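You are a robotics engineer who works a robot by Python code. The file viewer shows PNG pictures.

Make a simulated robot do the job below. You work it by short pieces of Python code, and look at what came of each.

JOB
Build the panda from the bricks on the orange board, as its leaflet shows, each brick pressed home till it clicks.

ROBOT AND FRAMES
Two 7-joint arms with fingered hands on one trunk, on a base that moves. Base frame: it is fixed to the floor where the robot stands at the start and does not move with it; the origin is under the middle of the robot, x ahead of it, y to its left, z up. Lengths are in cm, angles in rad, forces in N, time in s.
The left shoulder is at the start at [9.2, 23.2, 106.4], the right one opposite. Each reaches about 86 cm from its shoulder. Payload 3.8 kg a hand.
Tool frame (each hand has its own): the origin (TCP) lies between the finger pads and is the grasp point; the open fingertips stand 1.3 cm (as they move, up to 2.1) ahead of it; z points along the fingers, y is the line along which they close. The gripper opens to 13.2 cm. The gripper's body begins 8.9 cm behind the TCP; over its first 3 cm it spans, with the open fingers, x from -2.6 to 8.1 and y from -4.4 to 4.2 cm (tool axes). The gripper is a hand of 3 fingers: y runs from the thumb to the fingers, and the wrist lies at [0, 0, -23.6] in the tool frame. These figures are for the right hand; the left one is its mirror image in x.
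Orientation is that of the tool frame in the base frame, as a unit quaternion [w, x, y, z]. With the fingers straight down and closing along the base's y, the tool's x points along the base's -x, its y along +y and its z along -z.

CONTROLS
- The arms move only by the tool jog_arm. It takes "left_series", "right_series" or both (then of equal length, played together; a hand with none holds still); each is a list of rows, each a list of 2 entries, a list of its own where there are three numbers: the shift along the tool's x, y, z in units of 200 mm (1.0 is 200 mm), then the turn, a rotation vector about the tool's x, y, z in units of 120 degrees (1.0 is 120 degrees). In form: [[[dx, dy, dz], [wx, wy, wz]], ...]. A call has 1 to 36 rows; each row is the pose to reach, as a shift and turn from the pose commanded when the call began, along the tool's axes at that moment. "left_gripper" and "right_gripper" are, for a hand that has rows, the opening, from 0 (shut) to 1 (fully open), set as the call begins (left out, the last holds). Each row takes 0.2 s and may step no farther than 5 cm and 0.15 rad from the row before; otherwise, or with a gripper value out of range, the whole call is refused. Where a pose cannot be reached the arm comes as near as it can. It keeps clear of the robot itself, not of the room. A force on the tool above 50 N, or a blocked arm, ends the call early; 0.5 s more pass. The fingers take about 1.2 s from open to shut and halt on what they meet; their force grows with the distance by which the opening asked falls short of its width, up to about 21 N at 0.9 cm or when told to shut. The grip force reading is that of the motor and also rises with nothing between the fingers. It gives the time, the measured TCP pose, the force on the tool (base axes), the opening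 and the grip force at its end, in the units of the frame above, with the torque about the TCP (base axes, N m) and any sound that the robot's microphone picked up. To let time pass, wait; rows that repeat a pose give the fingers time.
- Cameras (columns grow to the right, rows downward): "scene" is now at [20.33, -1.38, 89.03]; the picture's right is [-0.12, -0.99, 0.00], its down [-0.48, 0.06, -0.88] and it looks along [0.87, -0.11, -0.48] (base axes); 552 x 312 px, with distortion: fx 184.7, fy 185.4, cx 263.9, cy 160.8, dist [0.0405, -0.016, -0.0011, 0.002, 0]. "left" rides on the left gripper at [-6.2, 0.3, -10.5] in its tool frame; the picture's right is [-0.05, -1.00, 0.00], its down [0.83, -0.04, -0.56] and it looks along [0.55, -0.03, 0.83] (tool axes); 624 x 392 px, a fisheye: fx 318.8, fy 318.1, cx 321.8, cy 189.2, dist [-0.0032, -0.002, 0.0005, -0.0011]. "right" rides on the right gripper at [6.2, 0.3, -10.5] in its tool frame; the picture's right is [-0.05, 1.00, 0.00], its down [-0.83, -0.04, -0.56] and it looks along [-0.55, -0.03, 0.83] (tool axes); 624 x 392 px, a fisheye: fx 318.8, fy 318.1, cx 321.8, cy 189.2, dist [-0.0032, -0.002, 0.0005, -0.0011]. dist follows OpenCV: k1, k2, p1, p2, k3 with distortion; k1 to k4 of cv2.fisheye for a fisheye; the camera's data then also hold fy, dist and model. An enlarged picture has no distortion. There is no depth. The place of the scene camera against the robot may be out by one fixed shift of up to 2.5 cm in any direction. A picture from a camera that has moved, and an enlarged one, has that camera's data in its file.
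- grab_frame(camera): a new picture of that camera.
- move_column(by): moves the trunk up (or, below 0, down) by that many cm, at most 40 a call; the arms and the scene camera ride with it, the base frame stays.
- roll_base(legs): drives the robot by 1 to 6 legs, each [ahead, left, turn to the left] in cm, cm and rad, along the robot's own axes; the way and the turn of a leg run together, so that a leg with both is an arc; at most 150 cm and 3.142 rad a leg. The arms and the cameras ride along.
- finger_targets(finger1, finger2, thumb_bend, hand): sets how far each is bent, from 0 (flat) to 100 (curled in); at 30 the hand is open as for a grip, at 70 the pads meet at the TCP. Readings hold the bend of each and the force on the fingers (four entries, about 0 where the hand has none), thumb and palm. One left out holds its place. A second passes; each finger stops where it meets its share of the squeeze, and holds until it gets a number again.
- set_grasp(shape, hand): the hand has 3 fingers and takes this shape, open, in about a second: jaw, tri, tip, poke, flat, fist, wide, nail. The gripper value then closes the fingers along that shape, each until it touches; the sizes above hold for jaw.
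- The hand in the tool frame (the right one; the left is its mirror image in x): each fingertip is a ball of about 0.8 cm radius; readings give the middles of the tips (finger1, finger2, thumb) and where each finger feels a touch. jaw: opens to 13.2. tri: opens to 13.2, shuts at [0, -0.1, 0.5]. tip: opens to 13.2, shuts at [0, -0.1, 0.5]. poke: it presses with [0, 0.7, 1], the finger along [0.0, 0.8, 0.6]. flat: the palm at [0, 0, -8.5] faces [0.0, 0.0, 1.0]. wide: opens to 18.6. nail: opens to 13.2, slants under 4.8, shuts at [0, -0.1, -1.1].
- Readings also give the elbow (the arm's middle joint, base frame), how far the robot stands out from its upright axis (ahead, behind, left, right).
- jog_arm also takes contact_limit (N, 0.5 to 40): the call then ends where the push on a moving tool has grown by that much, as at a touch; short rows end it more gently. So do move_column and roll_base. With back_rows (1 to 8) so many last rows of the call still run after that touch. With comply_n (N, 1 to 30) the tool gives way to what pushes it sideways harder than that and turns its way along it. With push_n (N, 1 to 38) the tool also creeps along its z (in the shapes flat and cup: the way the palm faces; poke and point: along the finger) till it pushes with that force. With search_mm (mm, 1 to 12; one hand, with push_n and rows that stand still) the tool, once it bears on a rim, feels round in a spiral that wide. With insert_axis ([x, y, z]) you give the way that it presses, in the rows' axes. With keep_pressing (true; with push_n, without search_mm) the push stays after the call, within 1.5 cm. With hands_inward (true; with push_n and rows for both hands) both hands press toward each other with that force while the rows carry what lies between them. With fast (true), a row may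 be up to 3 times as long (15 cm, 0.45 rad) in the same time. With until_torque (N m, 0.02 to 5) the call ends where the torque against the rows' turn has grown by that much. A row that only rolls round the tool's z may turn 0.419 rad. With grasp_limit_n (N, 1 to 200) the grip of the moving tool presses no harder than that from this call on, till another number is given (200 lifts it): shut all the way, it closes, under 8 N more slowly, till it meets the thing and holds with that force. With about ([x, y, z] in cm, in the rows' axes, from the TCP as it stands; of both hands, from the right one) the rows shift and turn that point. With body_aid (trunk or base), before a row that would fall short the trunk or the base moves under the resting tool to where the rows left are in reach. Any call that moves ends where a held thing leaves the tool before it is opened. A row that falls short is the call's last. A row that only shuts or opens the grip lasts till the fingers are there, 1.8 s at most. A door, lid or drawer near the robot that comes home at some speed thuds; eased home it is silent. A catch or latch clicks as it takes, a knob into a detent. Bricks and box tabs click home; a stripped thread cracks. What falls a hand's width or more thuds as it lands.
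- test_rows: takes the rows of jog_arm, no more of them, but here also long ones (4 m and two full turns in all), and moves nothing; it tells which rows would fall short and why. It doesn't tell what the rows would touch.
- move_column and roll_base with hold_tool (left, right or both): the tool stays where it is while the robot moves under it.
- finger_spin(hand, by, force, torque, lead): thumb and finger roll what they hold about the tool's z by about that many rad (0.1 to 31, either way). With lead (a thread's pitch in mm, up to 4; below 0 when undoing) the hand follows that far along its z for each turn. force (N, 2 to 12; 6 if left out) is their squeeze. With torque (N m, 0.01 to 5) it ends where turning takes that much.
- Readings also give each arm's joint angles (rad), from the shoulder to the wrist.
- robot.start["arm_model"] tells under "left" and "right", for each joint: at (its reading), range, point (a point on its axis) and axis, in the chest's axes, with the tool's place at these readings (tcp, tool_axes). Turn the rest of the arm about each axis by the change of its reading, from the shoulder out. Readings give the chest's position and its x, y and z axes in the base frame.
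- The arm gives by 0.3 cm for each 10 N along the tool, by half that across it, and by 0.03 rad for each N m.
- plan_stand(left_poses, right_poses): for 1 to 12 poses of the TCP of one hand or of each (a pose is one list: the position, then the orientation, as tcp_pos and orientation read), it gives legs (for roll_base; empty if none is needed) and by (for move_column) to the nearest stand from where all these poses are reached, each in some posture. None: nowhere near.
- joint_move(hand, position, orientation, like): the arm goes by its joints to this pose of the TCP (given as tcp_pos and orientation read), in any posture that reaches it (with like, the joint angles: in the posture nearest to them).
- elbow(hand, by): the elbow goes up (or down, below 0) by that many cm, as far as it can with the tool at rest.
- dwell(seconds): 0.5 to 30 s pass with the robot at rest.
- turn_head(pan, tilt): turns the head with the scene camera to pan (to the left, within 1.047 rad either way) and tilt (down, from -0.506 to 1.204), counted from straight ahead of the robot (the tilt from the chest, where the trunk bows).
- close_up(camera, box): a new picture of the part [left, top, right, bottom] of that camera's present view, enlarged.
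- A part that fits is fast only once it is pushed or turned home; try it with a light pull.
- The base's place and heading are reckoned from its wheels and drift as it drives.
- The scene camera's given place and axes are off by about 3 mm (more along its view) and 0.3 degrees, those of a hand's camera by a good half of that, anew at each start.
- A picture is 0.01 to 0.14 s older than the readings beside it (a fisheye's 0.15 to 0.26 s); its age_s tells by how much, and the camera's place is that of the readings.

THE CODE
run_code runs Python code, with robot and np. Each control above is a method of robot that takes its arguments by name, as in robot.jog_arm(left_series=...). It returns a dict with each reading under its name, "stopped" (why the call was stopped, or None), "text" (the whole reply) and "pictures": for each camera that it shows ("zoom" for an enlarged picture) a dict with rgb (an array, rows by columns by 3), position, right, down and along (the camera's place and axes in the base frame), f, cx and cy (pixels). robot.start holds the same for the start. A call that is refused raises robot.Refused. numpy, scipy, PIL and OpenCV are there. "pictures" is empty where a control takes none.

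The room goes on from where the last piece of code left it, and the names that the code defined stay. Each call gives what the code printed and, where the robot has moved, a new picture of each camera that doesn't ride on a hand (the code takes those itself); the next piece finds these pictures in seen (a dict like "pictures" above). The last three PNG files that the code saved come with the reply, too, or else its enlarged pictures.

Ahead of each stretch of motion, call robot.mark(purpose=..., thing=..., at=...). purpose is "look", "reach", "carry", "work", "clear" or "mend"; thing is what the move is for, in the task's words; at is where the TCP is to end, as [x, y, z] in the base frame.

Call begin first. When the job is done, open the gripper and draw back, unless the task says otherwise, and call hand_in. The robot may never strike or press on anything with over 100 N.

Request:
begin()

```text
The code runs in /workdir/runs/start0.
time_s: 0.0
left_tcp_pos: [37.06, 2.27, 110.67]
left_orientation: [0.0, 0.0, 1.0, 0.0]
left_contact_force: [-0.2, -0.3, 0.8]
left_wrist_torque: [0.0, 0.02, -0.01]
left_width: 13.18
left_grip_force: 0.0
left_shape: jaw
left_bend: [30.0, 30.0, 30.0]
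left_finger forces: [0.0, 0.1, 0.0, 0.1, 0.0, 0.0]
left_fingertips: [[-1.21, 7.41, 0.49], [1.19, 7.35, 0.5], [-0.01, -7.47, 0.42]]
left_joint angles: [2.519, 0.838, -1.061, 1.728, -0.974, 1.913, 0.059]
left_elbow: [36.21, 29.62, 122.78]
right_tcp_pos: [31.07, -30.99, 106.55]
right_orientation: [0.0, 0.0, 1.0, 0.0]
right_contact_force: [0.2, -0.5, -0.6]
right_wrist_torque: [0.01, -0.01, -0.01]
right_width: 13.18
right_grip_force: 0.2
right_shape: jaw
right_bend: [30.0, 30.0, 30.0]
right_finger forces: [0.0, 0.0, 0.1, 0.0, 0.0, 0.1]
right_fingertips: [[1.23, 7.36, 0.46], [-1.22, 7.38, 0.48], [-0.1, -7.55, 0.37]]
right_joint angles: [0.864, 2.079, 0.361, 2.114, 2.367, -1.857, -0.658]
right_elbow: [12.45, -51.9, 119.67]
trunk travel left (down, up): [-35.0, 13.2]
robot x, y, heading: [0.1, 0.13, 0.004]
stands out: [45.9, 28.0, 36.1, 59.5]
chest position: [4.6, -0.04, 104.92]
chest axes: [[0.874, 0.0, -0.4859], [0.0, 1.0, 0.0], [0.4859, 0.0, 0.874]]
head pan, tilt: [-0.124, 0.504]
at 0 s; pictures: scene
```

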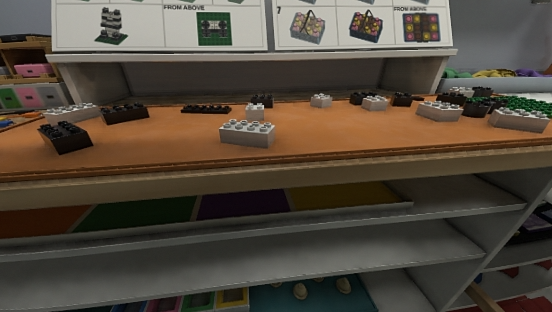

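```python
import os, json
from PIL import Image
print(robot.start.keys())
print({k:v for k,v in robot.start['pictures']['scene'].items() if k!='rgb'})
print(robot.start['arm_model'])
print([m for m in dir(robot) if not m.startswith('_')])
def save(p,name,scale=1):
    im=Image.fromarray(p['rgb'])
    if scale!=1: im=im.resize((int(im.width*scale),int(im.height*scale)),Image.LANCZOS)
    im.save(name)
for c in ['left','right','scene']:
    r=robot.grab_frame(camera=c)
    p=r['pictures'][c]
    print({k:v for k,v in p.items() if k!='rgb'})
    save(p,f'{c}0.png',2)
```

```text
dict_keys(['stopped', 'text', 'time_s', 'left_tcp_pos', 'left_orientation', 'left_contact_force', 'left_wrist_torque', 'left_width', 'left_grip_force', 'left_shape', 'left_bend', 'left_finger forces', 'left_fingertips', 'left_joint angles', 'left_elbow', 'right_tcp_pos', 'right_orientation', 'right_contact_force', 'right_wrist_torque', 'right_width', 'right_grip_force', 'right_shape', 'right_bend', 'right_finger forces', 'right_fingertips', 'right_joint angles', 'right_elbow', 'trunk travel left (down, up)', 'robot x, y, heading', 'stands out', 'chest position', 'chest axes', 'head pan, tilt', 'pictures', 'arm_model'])
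{'position': array([20.33, -1.38, 89.03]), 'right': array([-0.1229, -0.9924,  0.    ]), 'down': array([-0.4791,  0.0593, -0.8757]), 'along': array([ 0.8691, -0.1076, -0.4828]), 'f': 184.7, 'cx': 263.9, 'cy': 160.8, 'fy': 185.4, 'dist': array([ 0.0405, -0.016 , -0.0011,  0.002 ,  0.    ]), 'model': 'radial', 'age_s': 0.104}
{'left': {'at': [2.51834, 0.83811, -1.06151, 1.72718, -0.97354, 1.91201, 0.05986], 'range': [[-1.15192, 2.96706], [-0.40143, 2.56563], [-2.56563, 2.56563], [0.03491, 2.51327], [-2.86234, 2.86234], [-2.00713, 2.00713], [-3.00197, 3.00197]], 'point': [[2.0, 17.39, 0.0], [3.19, 23.2, 3.53], [8.04, 25.94, 11.44], [18.95, 29.66, 31.07], [18.34, 21.11, 36.16], [14.07, 2.07, 41.53], [16.74, 2.07, 36.72]], 'axis': [[0.0, -0.9553, -0.2955], [-0.812, -0.1725, 0.5576], [-0.5011, -0.2836, -0.8176], [0.8548, -0.3094, -0.4166], [0.2112, 0.9408, -0.2653], [0.8727, -0.0592, 0.4846], [-0.4855, -0.0003, 0.8742]], 'slides': [False, False, False, False, False, False, False], 'tcp': [25.54, 2.08, 20.87], 'tool_axes': [[-0.8742, -0.0006, -0.4855], [-0.0007, 1.0, -0.0001], [0.4855, 0.0003, -0.8742]]}, 'right': {'at': [0.86429, 2.07869, 0.36163, 2.11447, 2.36632, -1.85633, -0.65764], 'range': [[-1.15192, 2.96706], [-0.40143, 2.56563], [-2.56563, 2.56563], [0.03491, 2.51327], [-2.86234, 2.86234], [-2.00713, 2.00713], [-3.00197, 3.00197]], 'point': [[2.0, -17.39, 0.0], [3.55, -24.08, 0.68], [2.03, -32.74, 4.72], [-0.49, -51.92, 16.71], [3.21, -46.42, 24.16], [10.81, -31.05, 34.91], [13.49, -31.05, 30.11]], 'axis': [[0.0, -0.9553, 0.2955], [-0.6492, -0.2248, -0.7267], [-0.1569, -0.8952, 0.4171], [-0.9258, 0.2804, 0.2535], [0.3755, 0.7595, 0.5312], [0.6918, -0.6111, 0.3847], [0.4861, 0.0001, -0.8739]], 'slides': [False, False, False, False, False, False, False], 'tcp': [22.3, -31.05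, 14.26], 'tool_axes': [[-0.8739, -0.0002, -0.4861], [-0.0002, 1.0, 0.0], [0.4861, 0.0001, -0.8739]]}}
['Refused', 'start']
{'position': array([ 43.33,   2.34, 121.26]), 'right': array([ 5.110e-02, -9.987e-01,  8.000e-04]), 'down': array([-0.8302, -0.042 ,  0.5559]), 'along': array([-0.5552, -0.0291, -0.8313]), 'f': 318.8, 'cx': 321.8, 'cy': 189.2, 'fy': 318.1, 'dist': array([-0.0032, -0.002 ,  0.0005, -0.0011]), 'model': 'fisheye', 'age_s': 0.232}
{'position': array([ 25.  , -30.82, 117.02]), 'right': array([0.0508, 0.9988, 0.0011]), 'down': array([ 0.831 , -0.0428,  0.5547]), 'along': array([ 0.5539, -0.0273, -0.8321]), 'f': 318.8, 'cx': 321.8, 'cy': 189.2, 'fy': 318.1, 'dist': array([-0.0032, -0.002 ,  0.0005, -0.0011]), 'model': 'fisheye', 'age_s': 0.195}
{'position': array([20.33, -1.38, 89.03]), 'right': array([-0.1229, -0.9924,  0.    ]), 'down': array([-0.4791,  0.0593, -0.8757]), 'along': array([ 0.8691, -0.1076, -0.4828]), 'f': 184.7, 'cx': 263.9, 'cy': 160.8, 'fy': 185.4, 'dist': array([ 0.0405, -0.016 , -0.0011,  0.002 ,  0.    ]), 'model': 'radial', 'age_s': 0.104}
at 0 s; pictures: left0.png, right0.png, scene0.png
```

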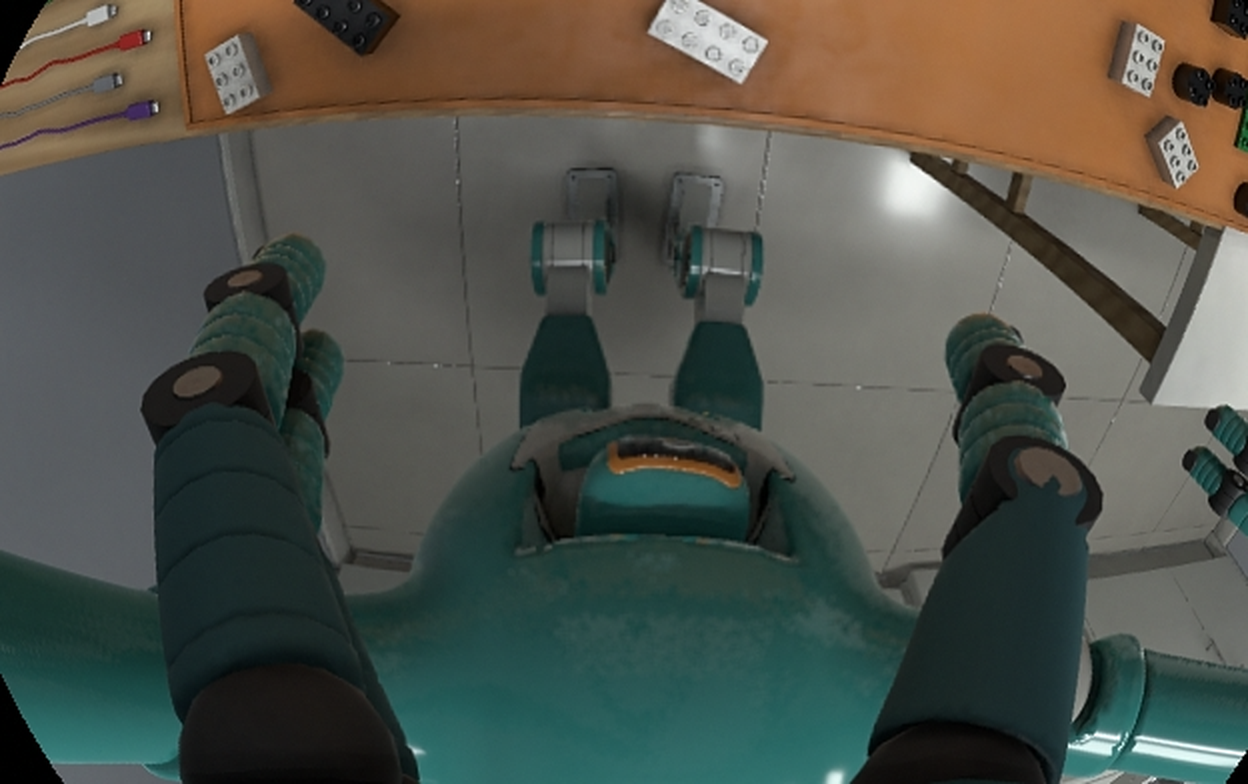

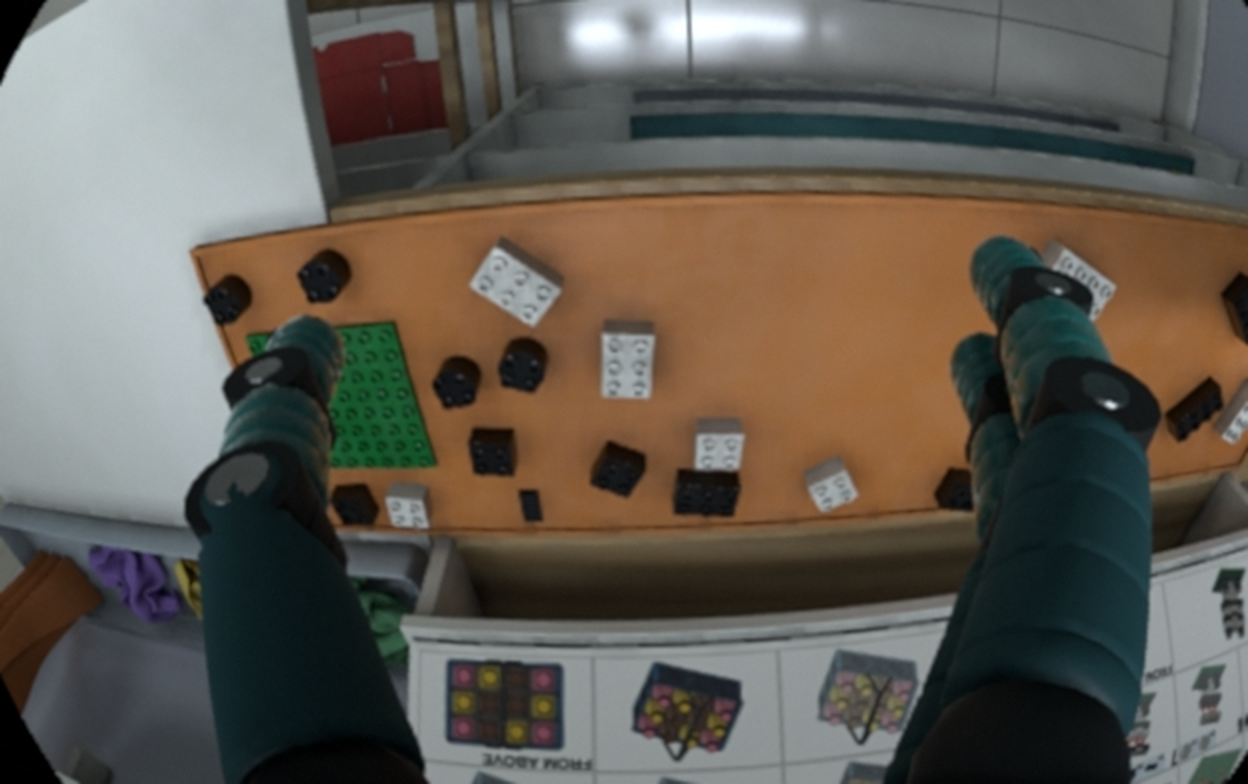

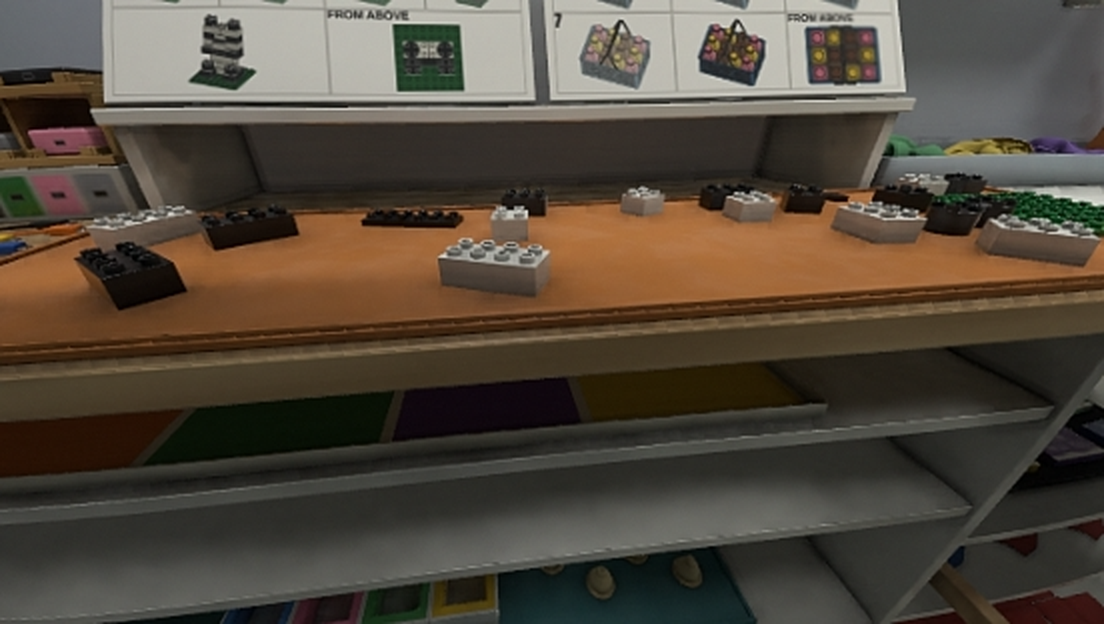

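```python
scene0=robot.grab_frame(camera='scene')['pictures']['scene']
right0=robot.grab_frame(camera='right')['pictures']['right']
left0=robot.grab_frame(camera='left')['pictures']['left']
robot.mark(purpose='look',thing='panda leaflet',at=[31.07,-30.99,106.55])
r=robot.turn_head(pan=0.1,tilt=-0.05)
print(r['text'])
p=robot.grab_frame(camera='scene')['pictures']['scene']
print({k:v for k,v in p.items() if k!='rgb'})
save(p,'s.png',2)
```

```text
time_s: 1.3
left_tcp_pos: [37.06, 2.27, 110.67]
left_orientation: [0.0, 0.0, 1.0, 0.0]
left_contact_force: [0.3, 0.0, 0.8]
left_wrist_torque: [0.02, 0.0, 0.05]
left_width: 13.18
left_grip_force: 0.0
left_shape: jaw
left_bend: [30.0, 30.0, 30.0]
left_finger forces: [0.0, 0.0, 0.0, 0.1, 0.0, 0.0]
left_fingertips: [[-1.21, 7.41, 0.49], [1.19, 7.35, 0.5], [-0.01, -7.47, 0.42]]
left_joint angles: [2.519, 0.838, -1.061, 1.728, -0.974, 1.913, 0.059]
left_elbow: [36.21, 29.62, 122.78]
right_tcp_pos: [31.07, -30.99, 106.55]
right_orientation: [0.0, 0.0, 1.0, 0.0]
right_contact_force: [0.0, 1.1, -0.5]
right_wrist_torque: [0.02, 0.02, -0.01]
right_width: 13.18
right_grip_force: 0.1
right_shape: jaw
right_bend: [30.0, 30.0, 30.0]
right_finger forces: [0.1, 0.0, 0.0, 0.0, 0.0, 0.0]
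right_fingertips: [[1.23, 7.36, 0.46], [-1.22, 7.38, 0.48], [-0.1, -7.55, 0.37]]
right_joint angles: [0.864, 2.079, 0.361, 2.114, 2.367, -1.857, -0.658]
right_elbow: [12.45, -51.9, 119.67]
trunk travel left (down, up): [-35.0, 13.2]
robot x, y, heading: [0.1, 0.13, 0.004]
stands out: [45.9, 28.0, 36.1, 59.5]
chest position: [4.6, -0.04, 104.92]
chest axes: [[0.874, 0.0, -0.4859], [0.0, 1.0, 0.0], [0.4859, 0.0, 0.874]]
head pan, tilt: [0.101, -0.002]
cut short: leg 1
{'position': array([20.58,  1.16, 94.91]), 'right': array([ 0.1007, -0.9949,  0.    ]), 'down': array([ 9.e-04,  1.e-04, -1.e+00]), 'along': array([9.949e-01, 1.007e-01, 9.000e-04]), 'f': 184.7, 'cx': 263.9, 'cy': 160.8, 'fy': 185.4, 'dist': array([ 0.0405, -0.016 , -0.0011,  0.002 ,  0.    ]), 'model': 'radial', 'age_s': 0.108}
at 1 s; pictures: scene, s.png
```

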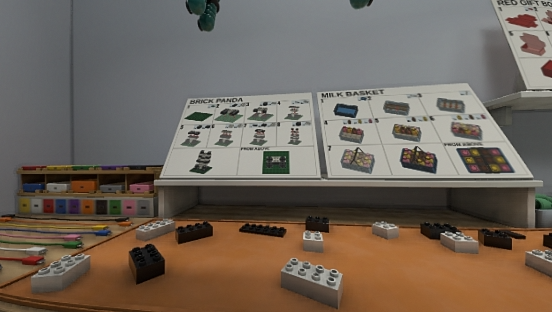

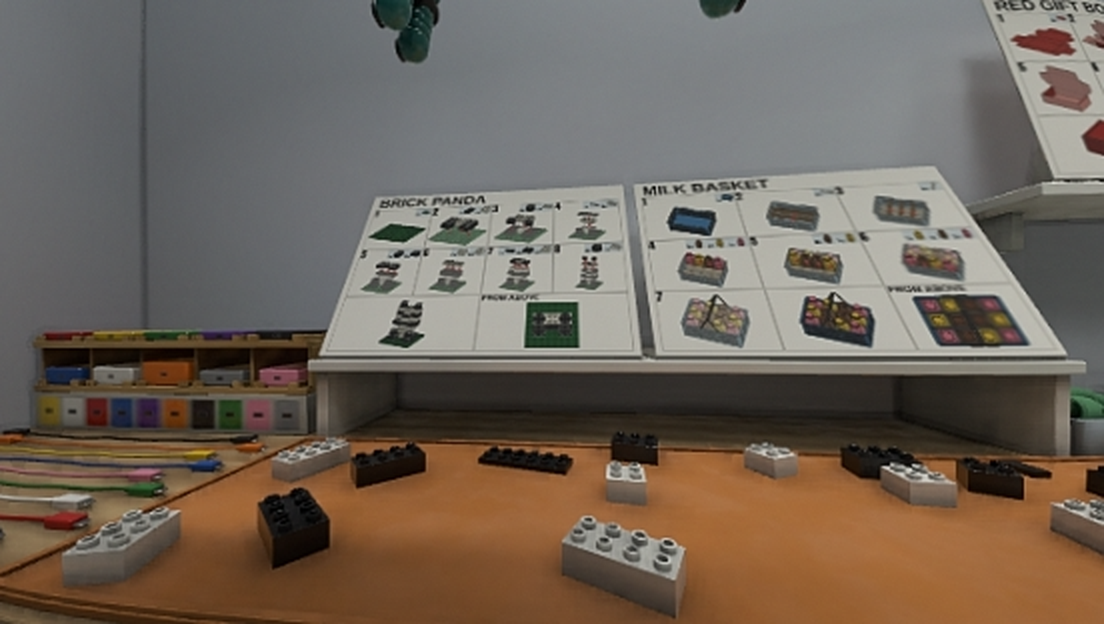

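```python
scene1=p
def zoom(cam,box,name=None,scale=1):
    r=robot.close_up(camera=cam,box=box)
    z=r['pictures']['zoom']
    if name: save(z,name,scale)
    return z
z=zoom('scene',[155,85,325,185],'z0.png',2)
print(z['rgb'].shape,{k:v for k,v in z.items() if k!='rgb'})
z=zoom('scene',[180,98,250,136],'z1.png',2)
z=zoom('scene',[245,95,320,136],'z2.png',2)
```

```text
(315, 552, 3) {'position': array([20.58,  1.16, 94.91]), 'right': array([ 0.1007, -0.9949,  0.    ]), 'down': array([ 9.e-04,  1.e-04, -1.e+00]), 'along': array([9.949e-01, 1.007e-01, 9.000e-04]), 'f': 586.6, 'cx': 351.0, 'cy': 238.0, 'age_s': 0.108}
at 1 s; pictures: z0.png, z1.png, z2.png
```

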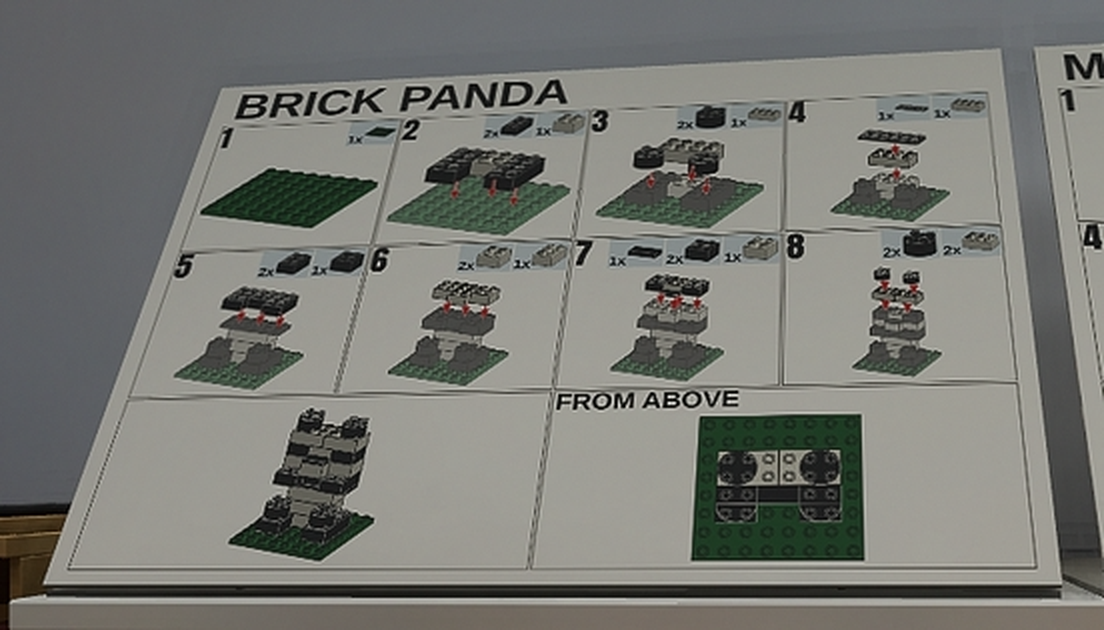

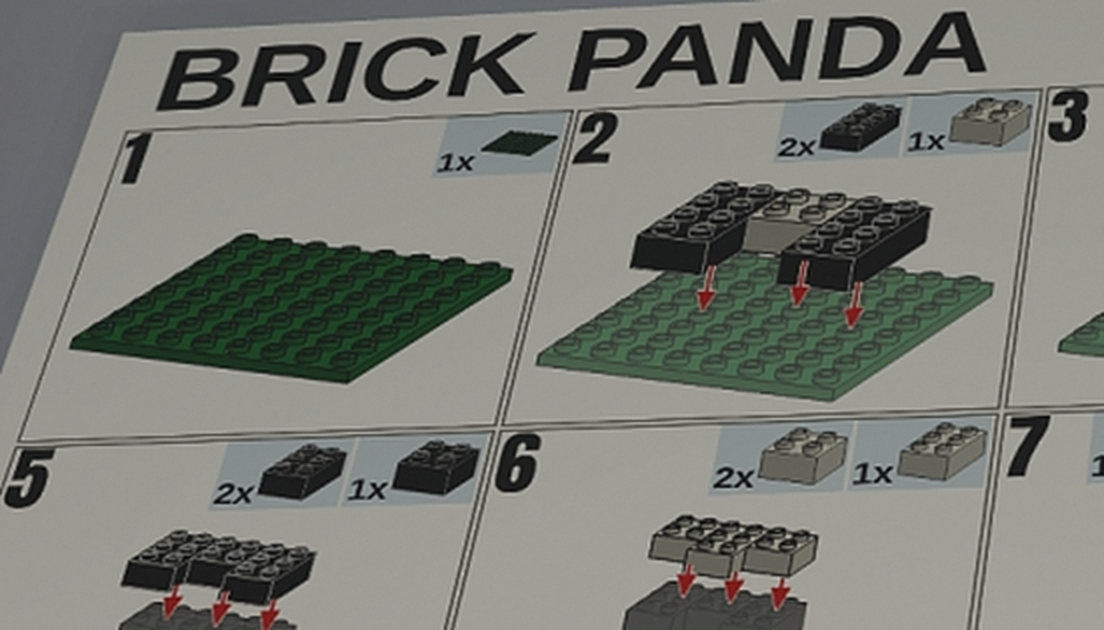

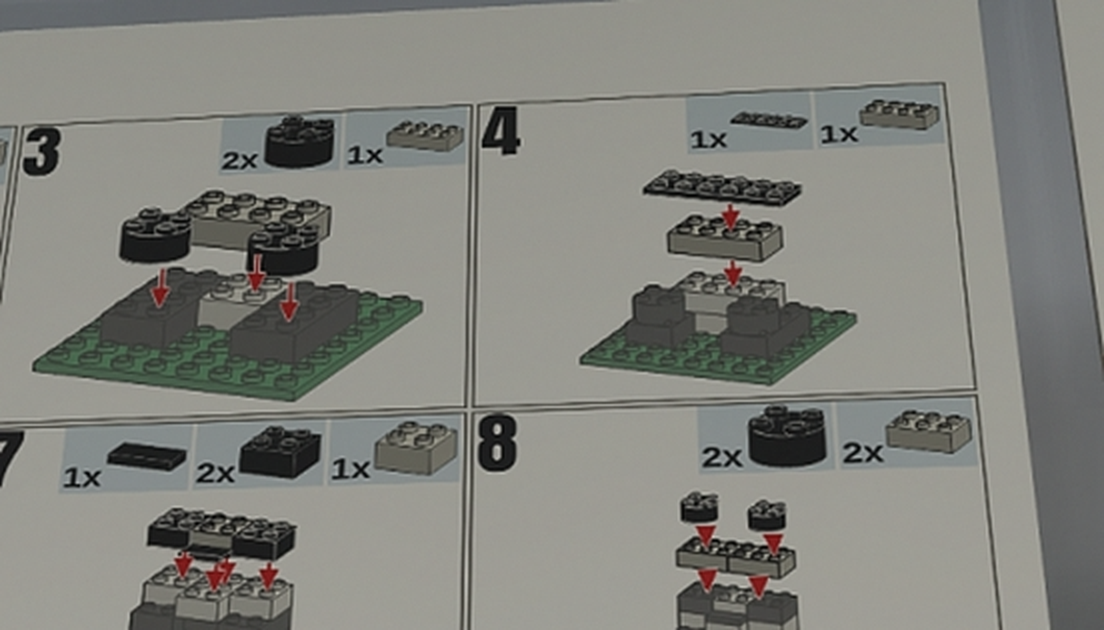

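```python
def zoomc(cam,cx,cy,w,name=None,scale=2):
    h=w*312/552 if cam=='scene' else w*392/624
    return zoom(cam,[cx-w/2,cy-h/2,cx+w/2,cy+h/2],name,scale)
z=zoomc('scene',207,134,64,'z0.png',2.5)
z=zoomc('scene',277,134,68,'z1.png',2.5)
z=zoomc('scene',204,161,50,'z2.png',2.5)
```

```text
at 1 s; pictures: z0.png, z1.png, z2.png
```

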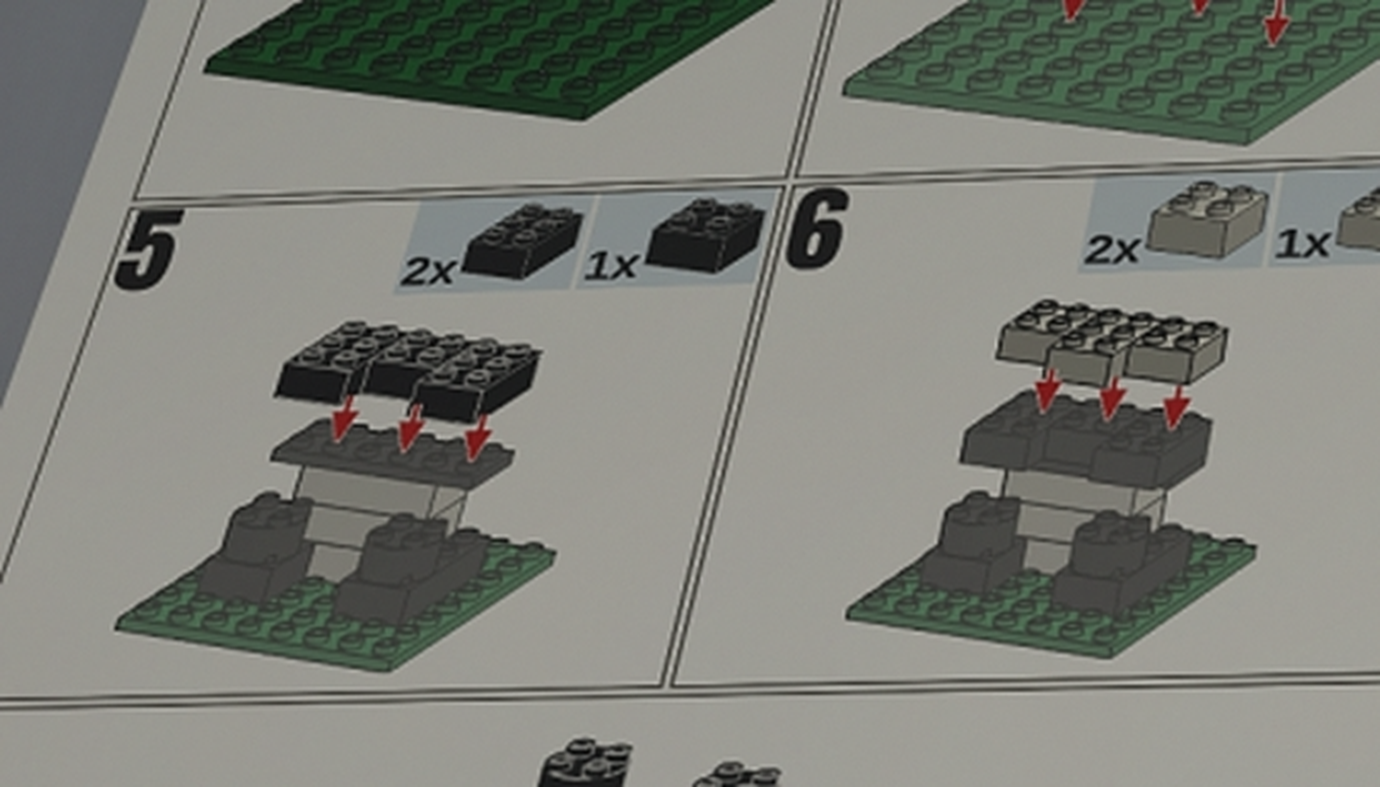

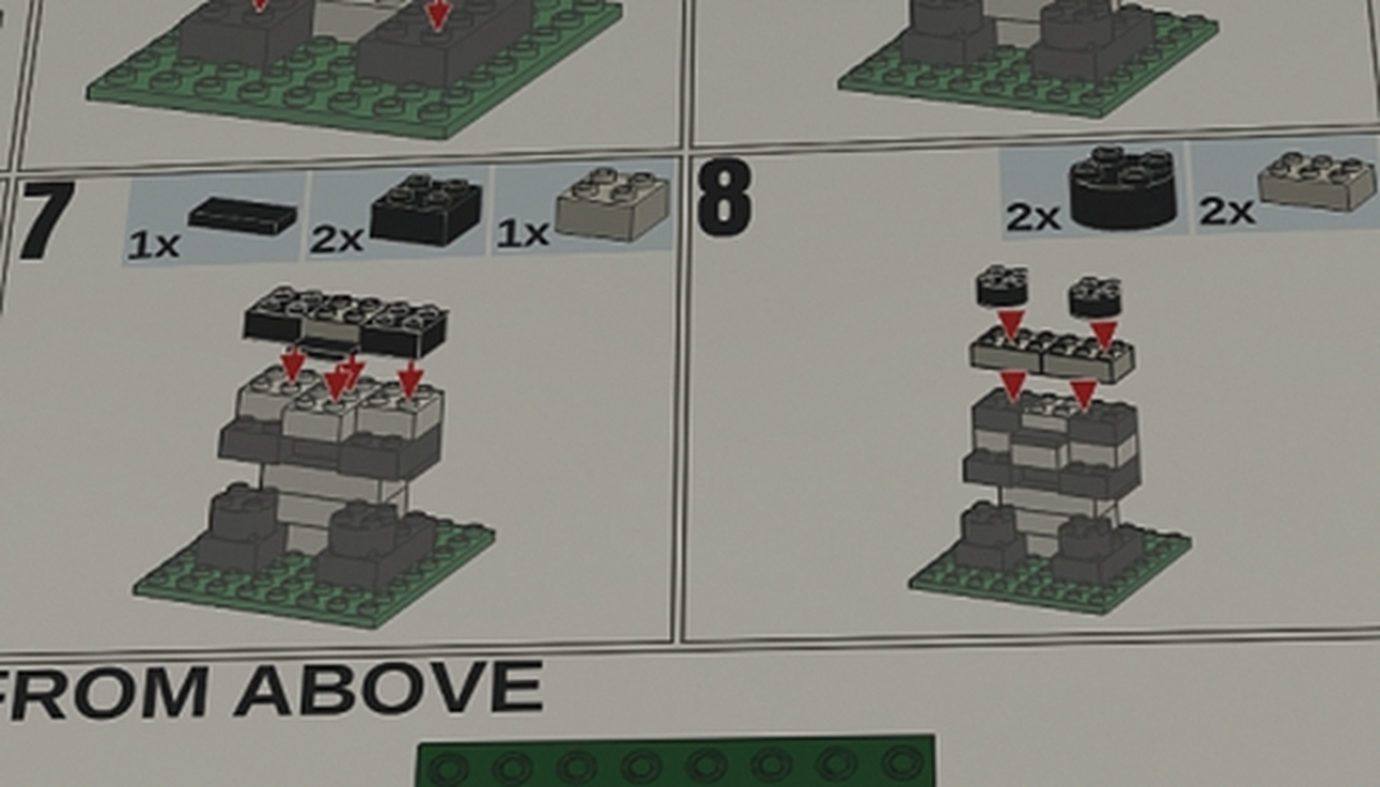

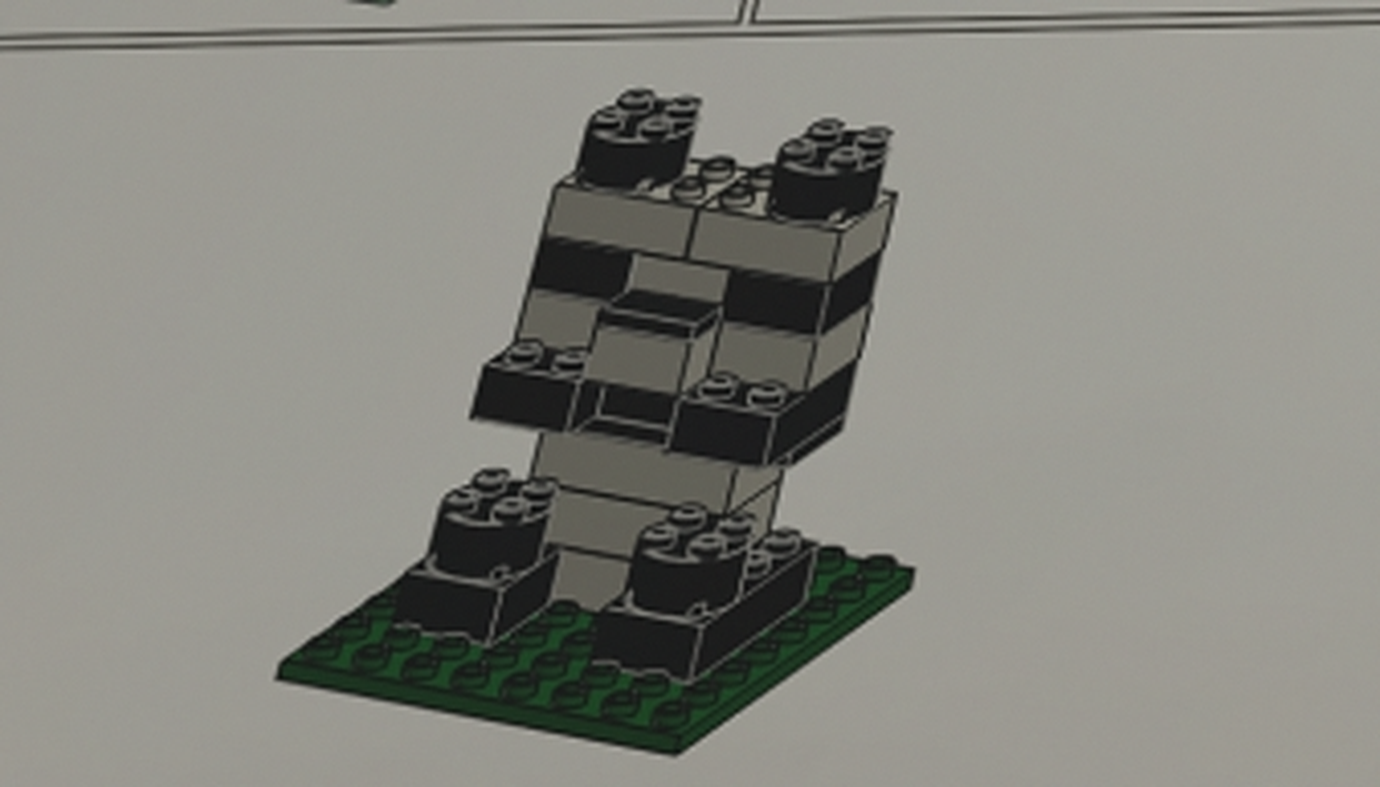

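```python
z=zoomc('scene',275,161,54,'z0.png',2.5)
z=zoomc('scene',229,112,40,'z1.png',2.5)
z=zoomc('scene',261,111,40,'z2.png',2.5)
```

```text
at 1 s; pictures: z0.png, z1.png, z2.png
```

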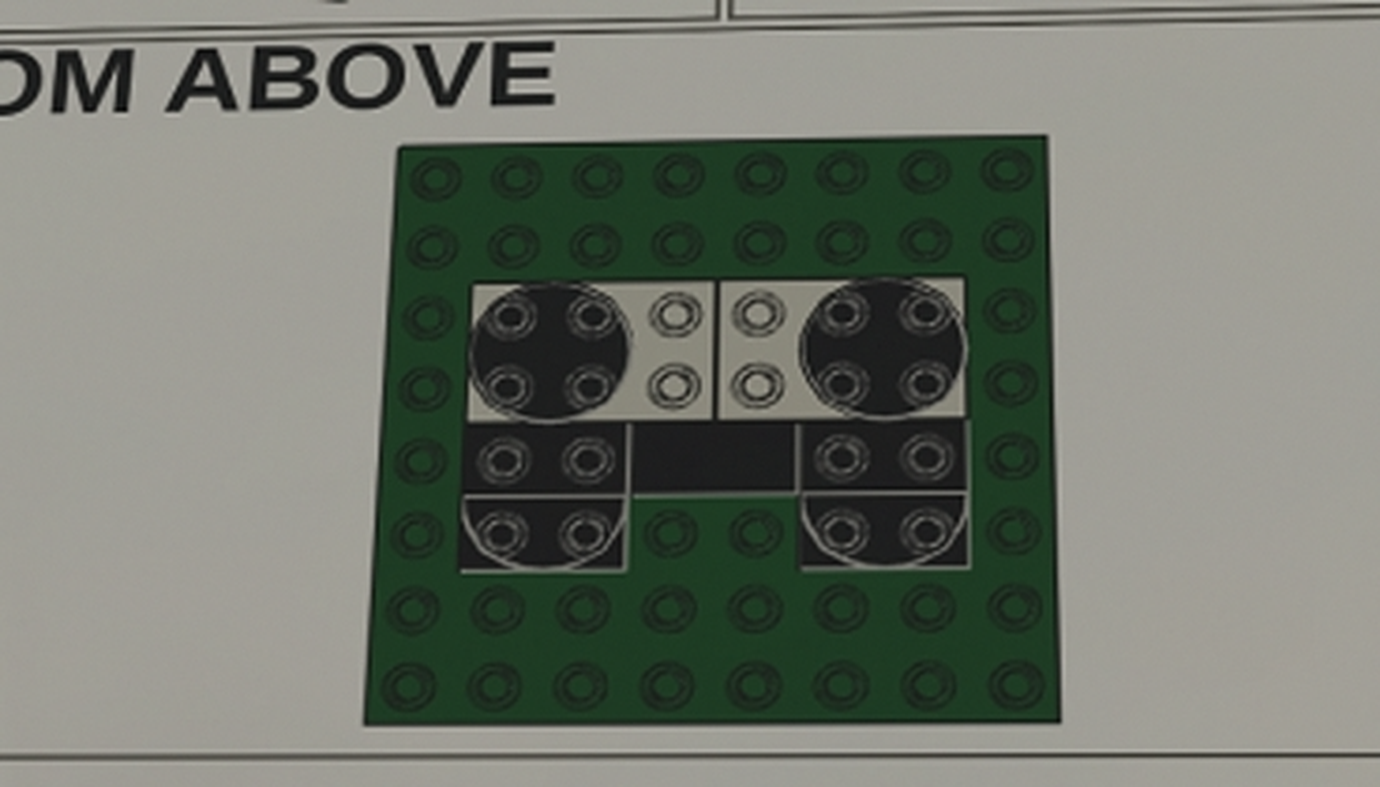

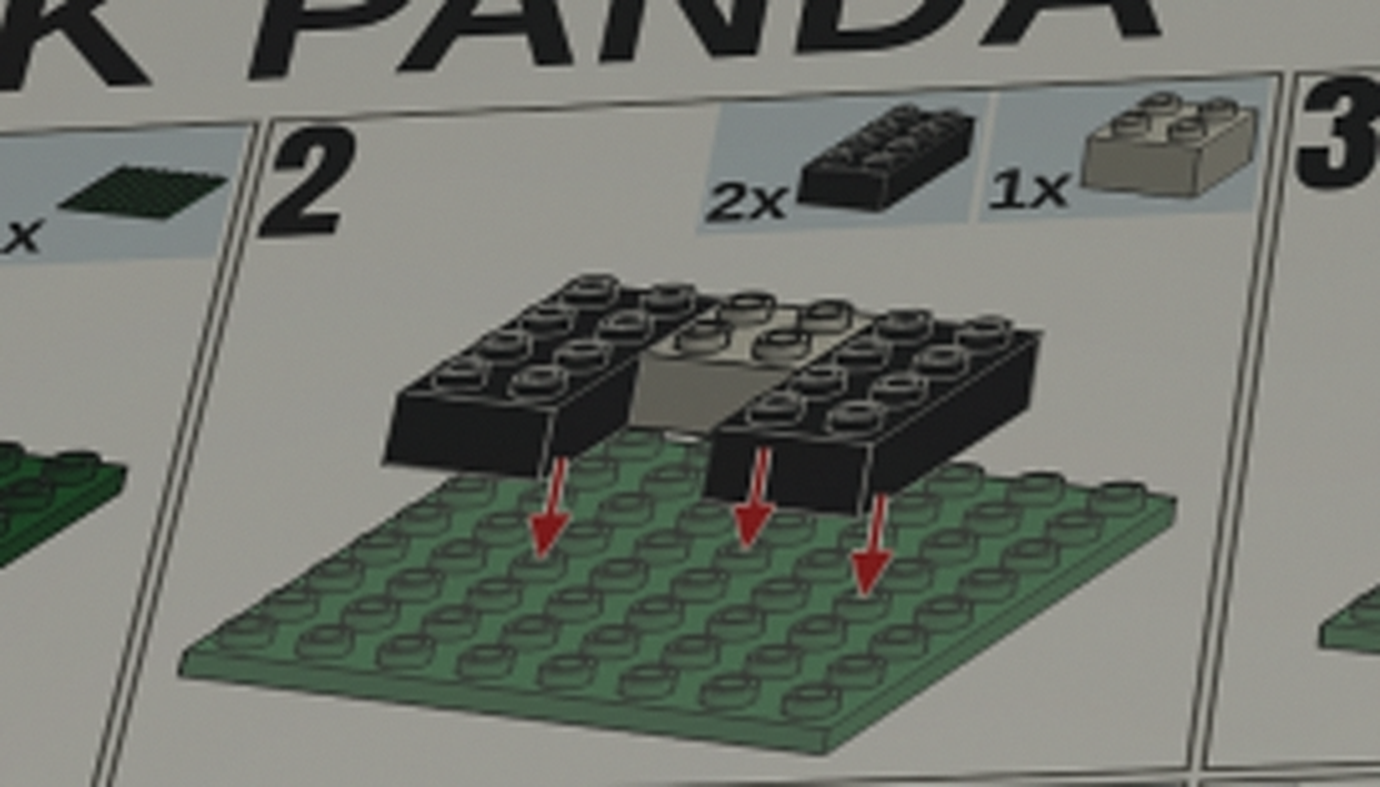

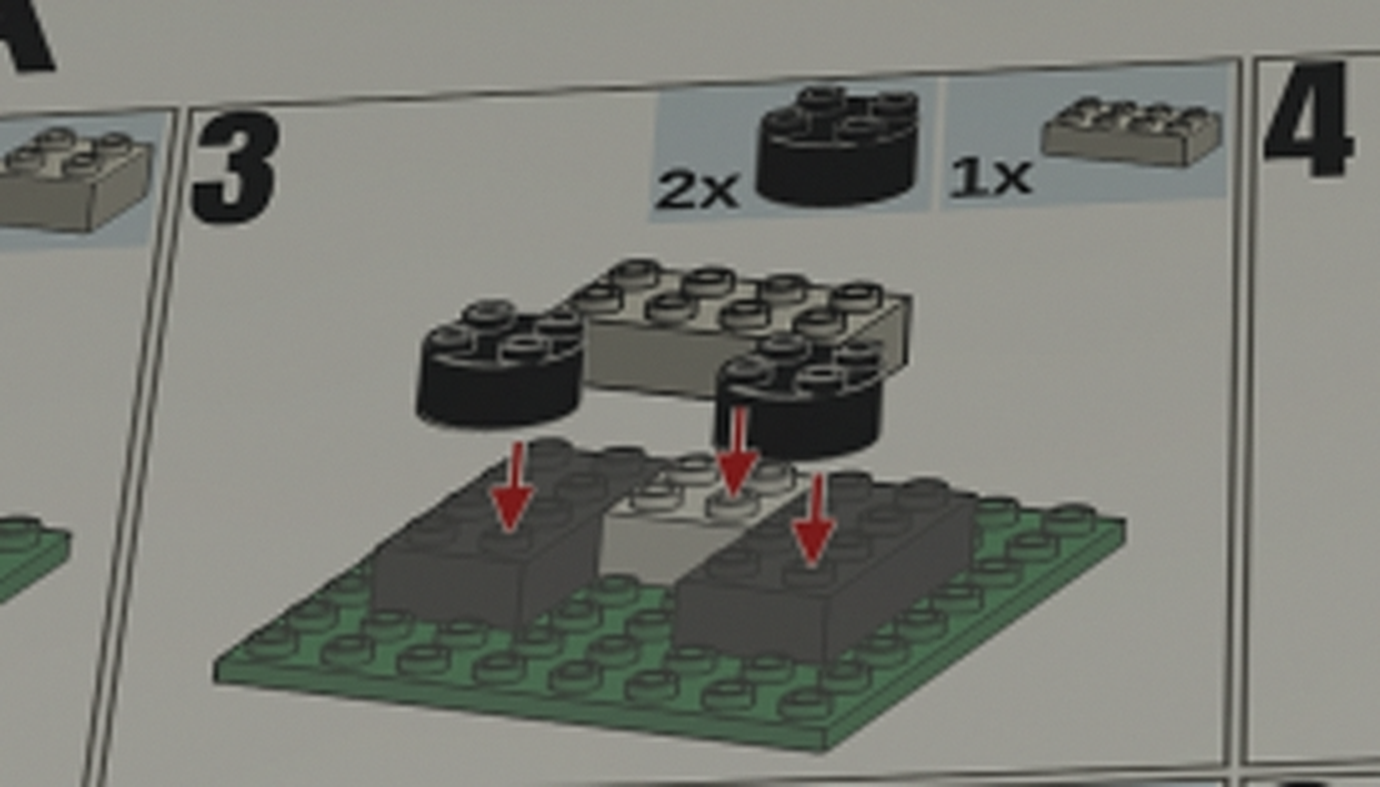

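```python
import cv2
from scipy.spatial.transform import Rotation as Rot
from scipy.optimize import least_squares
def camR(p):
    R=np.array([p['right'],p['down'],p['along']]).T
    U,S,Vt=np.linalg.svd(R); return U@Vt
def proj(p,P):
    P=np.atleast_2d(np.asarray(P,float))
    Q=(P-np.asarray(p['position']))@camR(p)
    fx=p['f']; fy=p.get('fy',fx); m=p.get('model',None)
    if m=='fisheye':
        r=np.hypot(Q[:,0],Q[:,1]); th=np.arctan2(r,Q[:,2]); k=p['dist']
        td=th*(1+k[0]*th**2+k[1]*th**4+k[2]*th**6+k[3]*th**8)
        s=td/np.maximum(r,1e-9); x=Q[:,0]*s; y=Q[:,1]*s
    else:
        x=Q[:,0]/Q[:,2]; y=Q[:,1]/Q[:,2]
        if m=='radial':
            k1,k2,p1,p2,k3=p['dist']; r2=x*x+y*y; f=1+k1*r2+k2*r2**2+k3*r2**3
            x,y=x*f+2*p1*x*y+p2*(r2+2*x*x), y*f+p1*(r2+2*y*y)+2*p2*x*y
    return np.stack([fx*x+p['cx'],fy*y+p['cy']],1)
def ray(p,uv):
    uv=np.atleast_2d(np.asarray(uv,float))
    fx=p['f']; fy=p.get('fy',fx); m=p.get('model',None)
    x=(uv[:,0]-p['cx'])/fx; y=(uv[:,1]-p['cy'])/fy
    if m=='fisheye':
        td=np.hypot(x,y); th=td.copy(); k=p['dist']
        for i in range(10): th=td/(1+k[0]*th**2+k[1]*th**4+k[2]*th**6+k[3]*th**8)
        s=np.sin(th)/np.maximum(td,1e-9); d=np.stack([x*s,y*s,np.cos(th)],1)
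    else:
        if m=='radial':
            K=np.array([[fx,0,p['cx']],[0,fy,p['cy']],[0,0,1]])
            q=cv2.undistortPoints(uv.reshape(-1,1,2),K,np.array(p['dist'])).reshape(-1,2); x,y=q[:,0],q[:,1]
        d=np.stack([x,y,np.ones_like(x)],1); d/=np.linalg.norm(d,axis=1)[:,None]
    return d@camR(p).T
def onz(p,uv,z):
    d=ray(p,uv); o=np.asarray(p['position']); t=(z-o[2])/d[:,2]
    return o+d*t[:,None]
def tri(obs):
    A=np.zeros((3,3));b=np.zeros(3)
    for p,uv in obs:
        d=ray(p,uv)[0]; M=np.eye(3)-np.outer(d,d); A+=M; b+=M@np.asarray(p['position'])
    X=np.linalg.solve(A,b)
    return X,[np.round(proj(p,X)[0]-uv,1) for p,uv in obs]
def topview(p,z,x0,x1,y0,y1,s=12):
    # up = +x, left=+y
    H=int((x1-x0)*s);W=int((y1-y0)*s)
    X=x1-(np.arange(H)+.5)/s; Y=y1-(np.arange(W)+.5)/s
    XX,YY=np.meshgrid(X,Y,indexing='ij')
    P=np.stack([XX.ravel(),YY.ravel(),np.full(XX.size,z)],1)
    uv=proj(p,P).astype(np.float32)
    front=((P-p['position'])@np.asarray(p['along']))>0
    uv[~front]=-100
    return cv2.remap(p['rgb'],uv[:,0].reshape(H,W),uv[:,1].reshape(H,W),cv2.INTER_CUBIC)
zr1=zoom('right',[80,100,290,275],'z0.png',2)
zr2=zoom('right',[220,110,480,275],'z1.png',2)
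zl1=zoom('left',[280,0,430,80],'z2.png',2)
for z in (zr1,zr2,zl1): print(z['rgb'].shape,{k:v for k,v in z.items() if k!='rgb'})
```

```text
(624, 624, 3) {'position': array([ 25.  , -30.82, 117.02]), 'right': array([0.0508, 0.9988, 0.0011]), 'down': array([ 0.831 , -0.0428,  0.5546]), 'along': array([ 0.5539, -0.0273, -0.8321]), 'f': 703.2, 'cx': 694.2, 'cy': 317.0, 'age_s': 0.2}
(624, 624, 3) {'position': array([ 25.  , -30.82, 117.02]), 'right': array([0.0508, 0.9988, 0.0011]), 'down': array([ 0.831 , -0.0428,  0.5546]), 'along': array([ 0.5539, -0.0273, -0.8321]), 'f': 695.6, 'cx': 236.0, 'cy': 303.3, 'age_s': 0.2}
(624, 624, 3) {'position': array([ 43.33,   2.34, 121.25]), 'right': array([ 5.110e-02, -9.987e-01,  8.000e-04]), 'down': array([-0.8302, -0.042 ,  0.5559]), 'along': array([-0.5552, -0.029 , -0.8313]), 'f': 1121.8, 'cx': 168.8, 'cy': 912.0, 'age_s': 0.203}
at 1 s; pictures: z0.png, z1.png, z2.png
```

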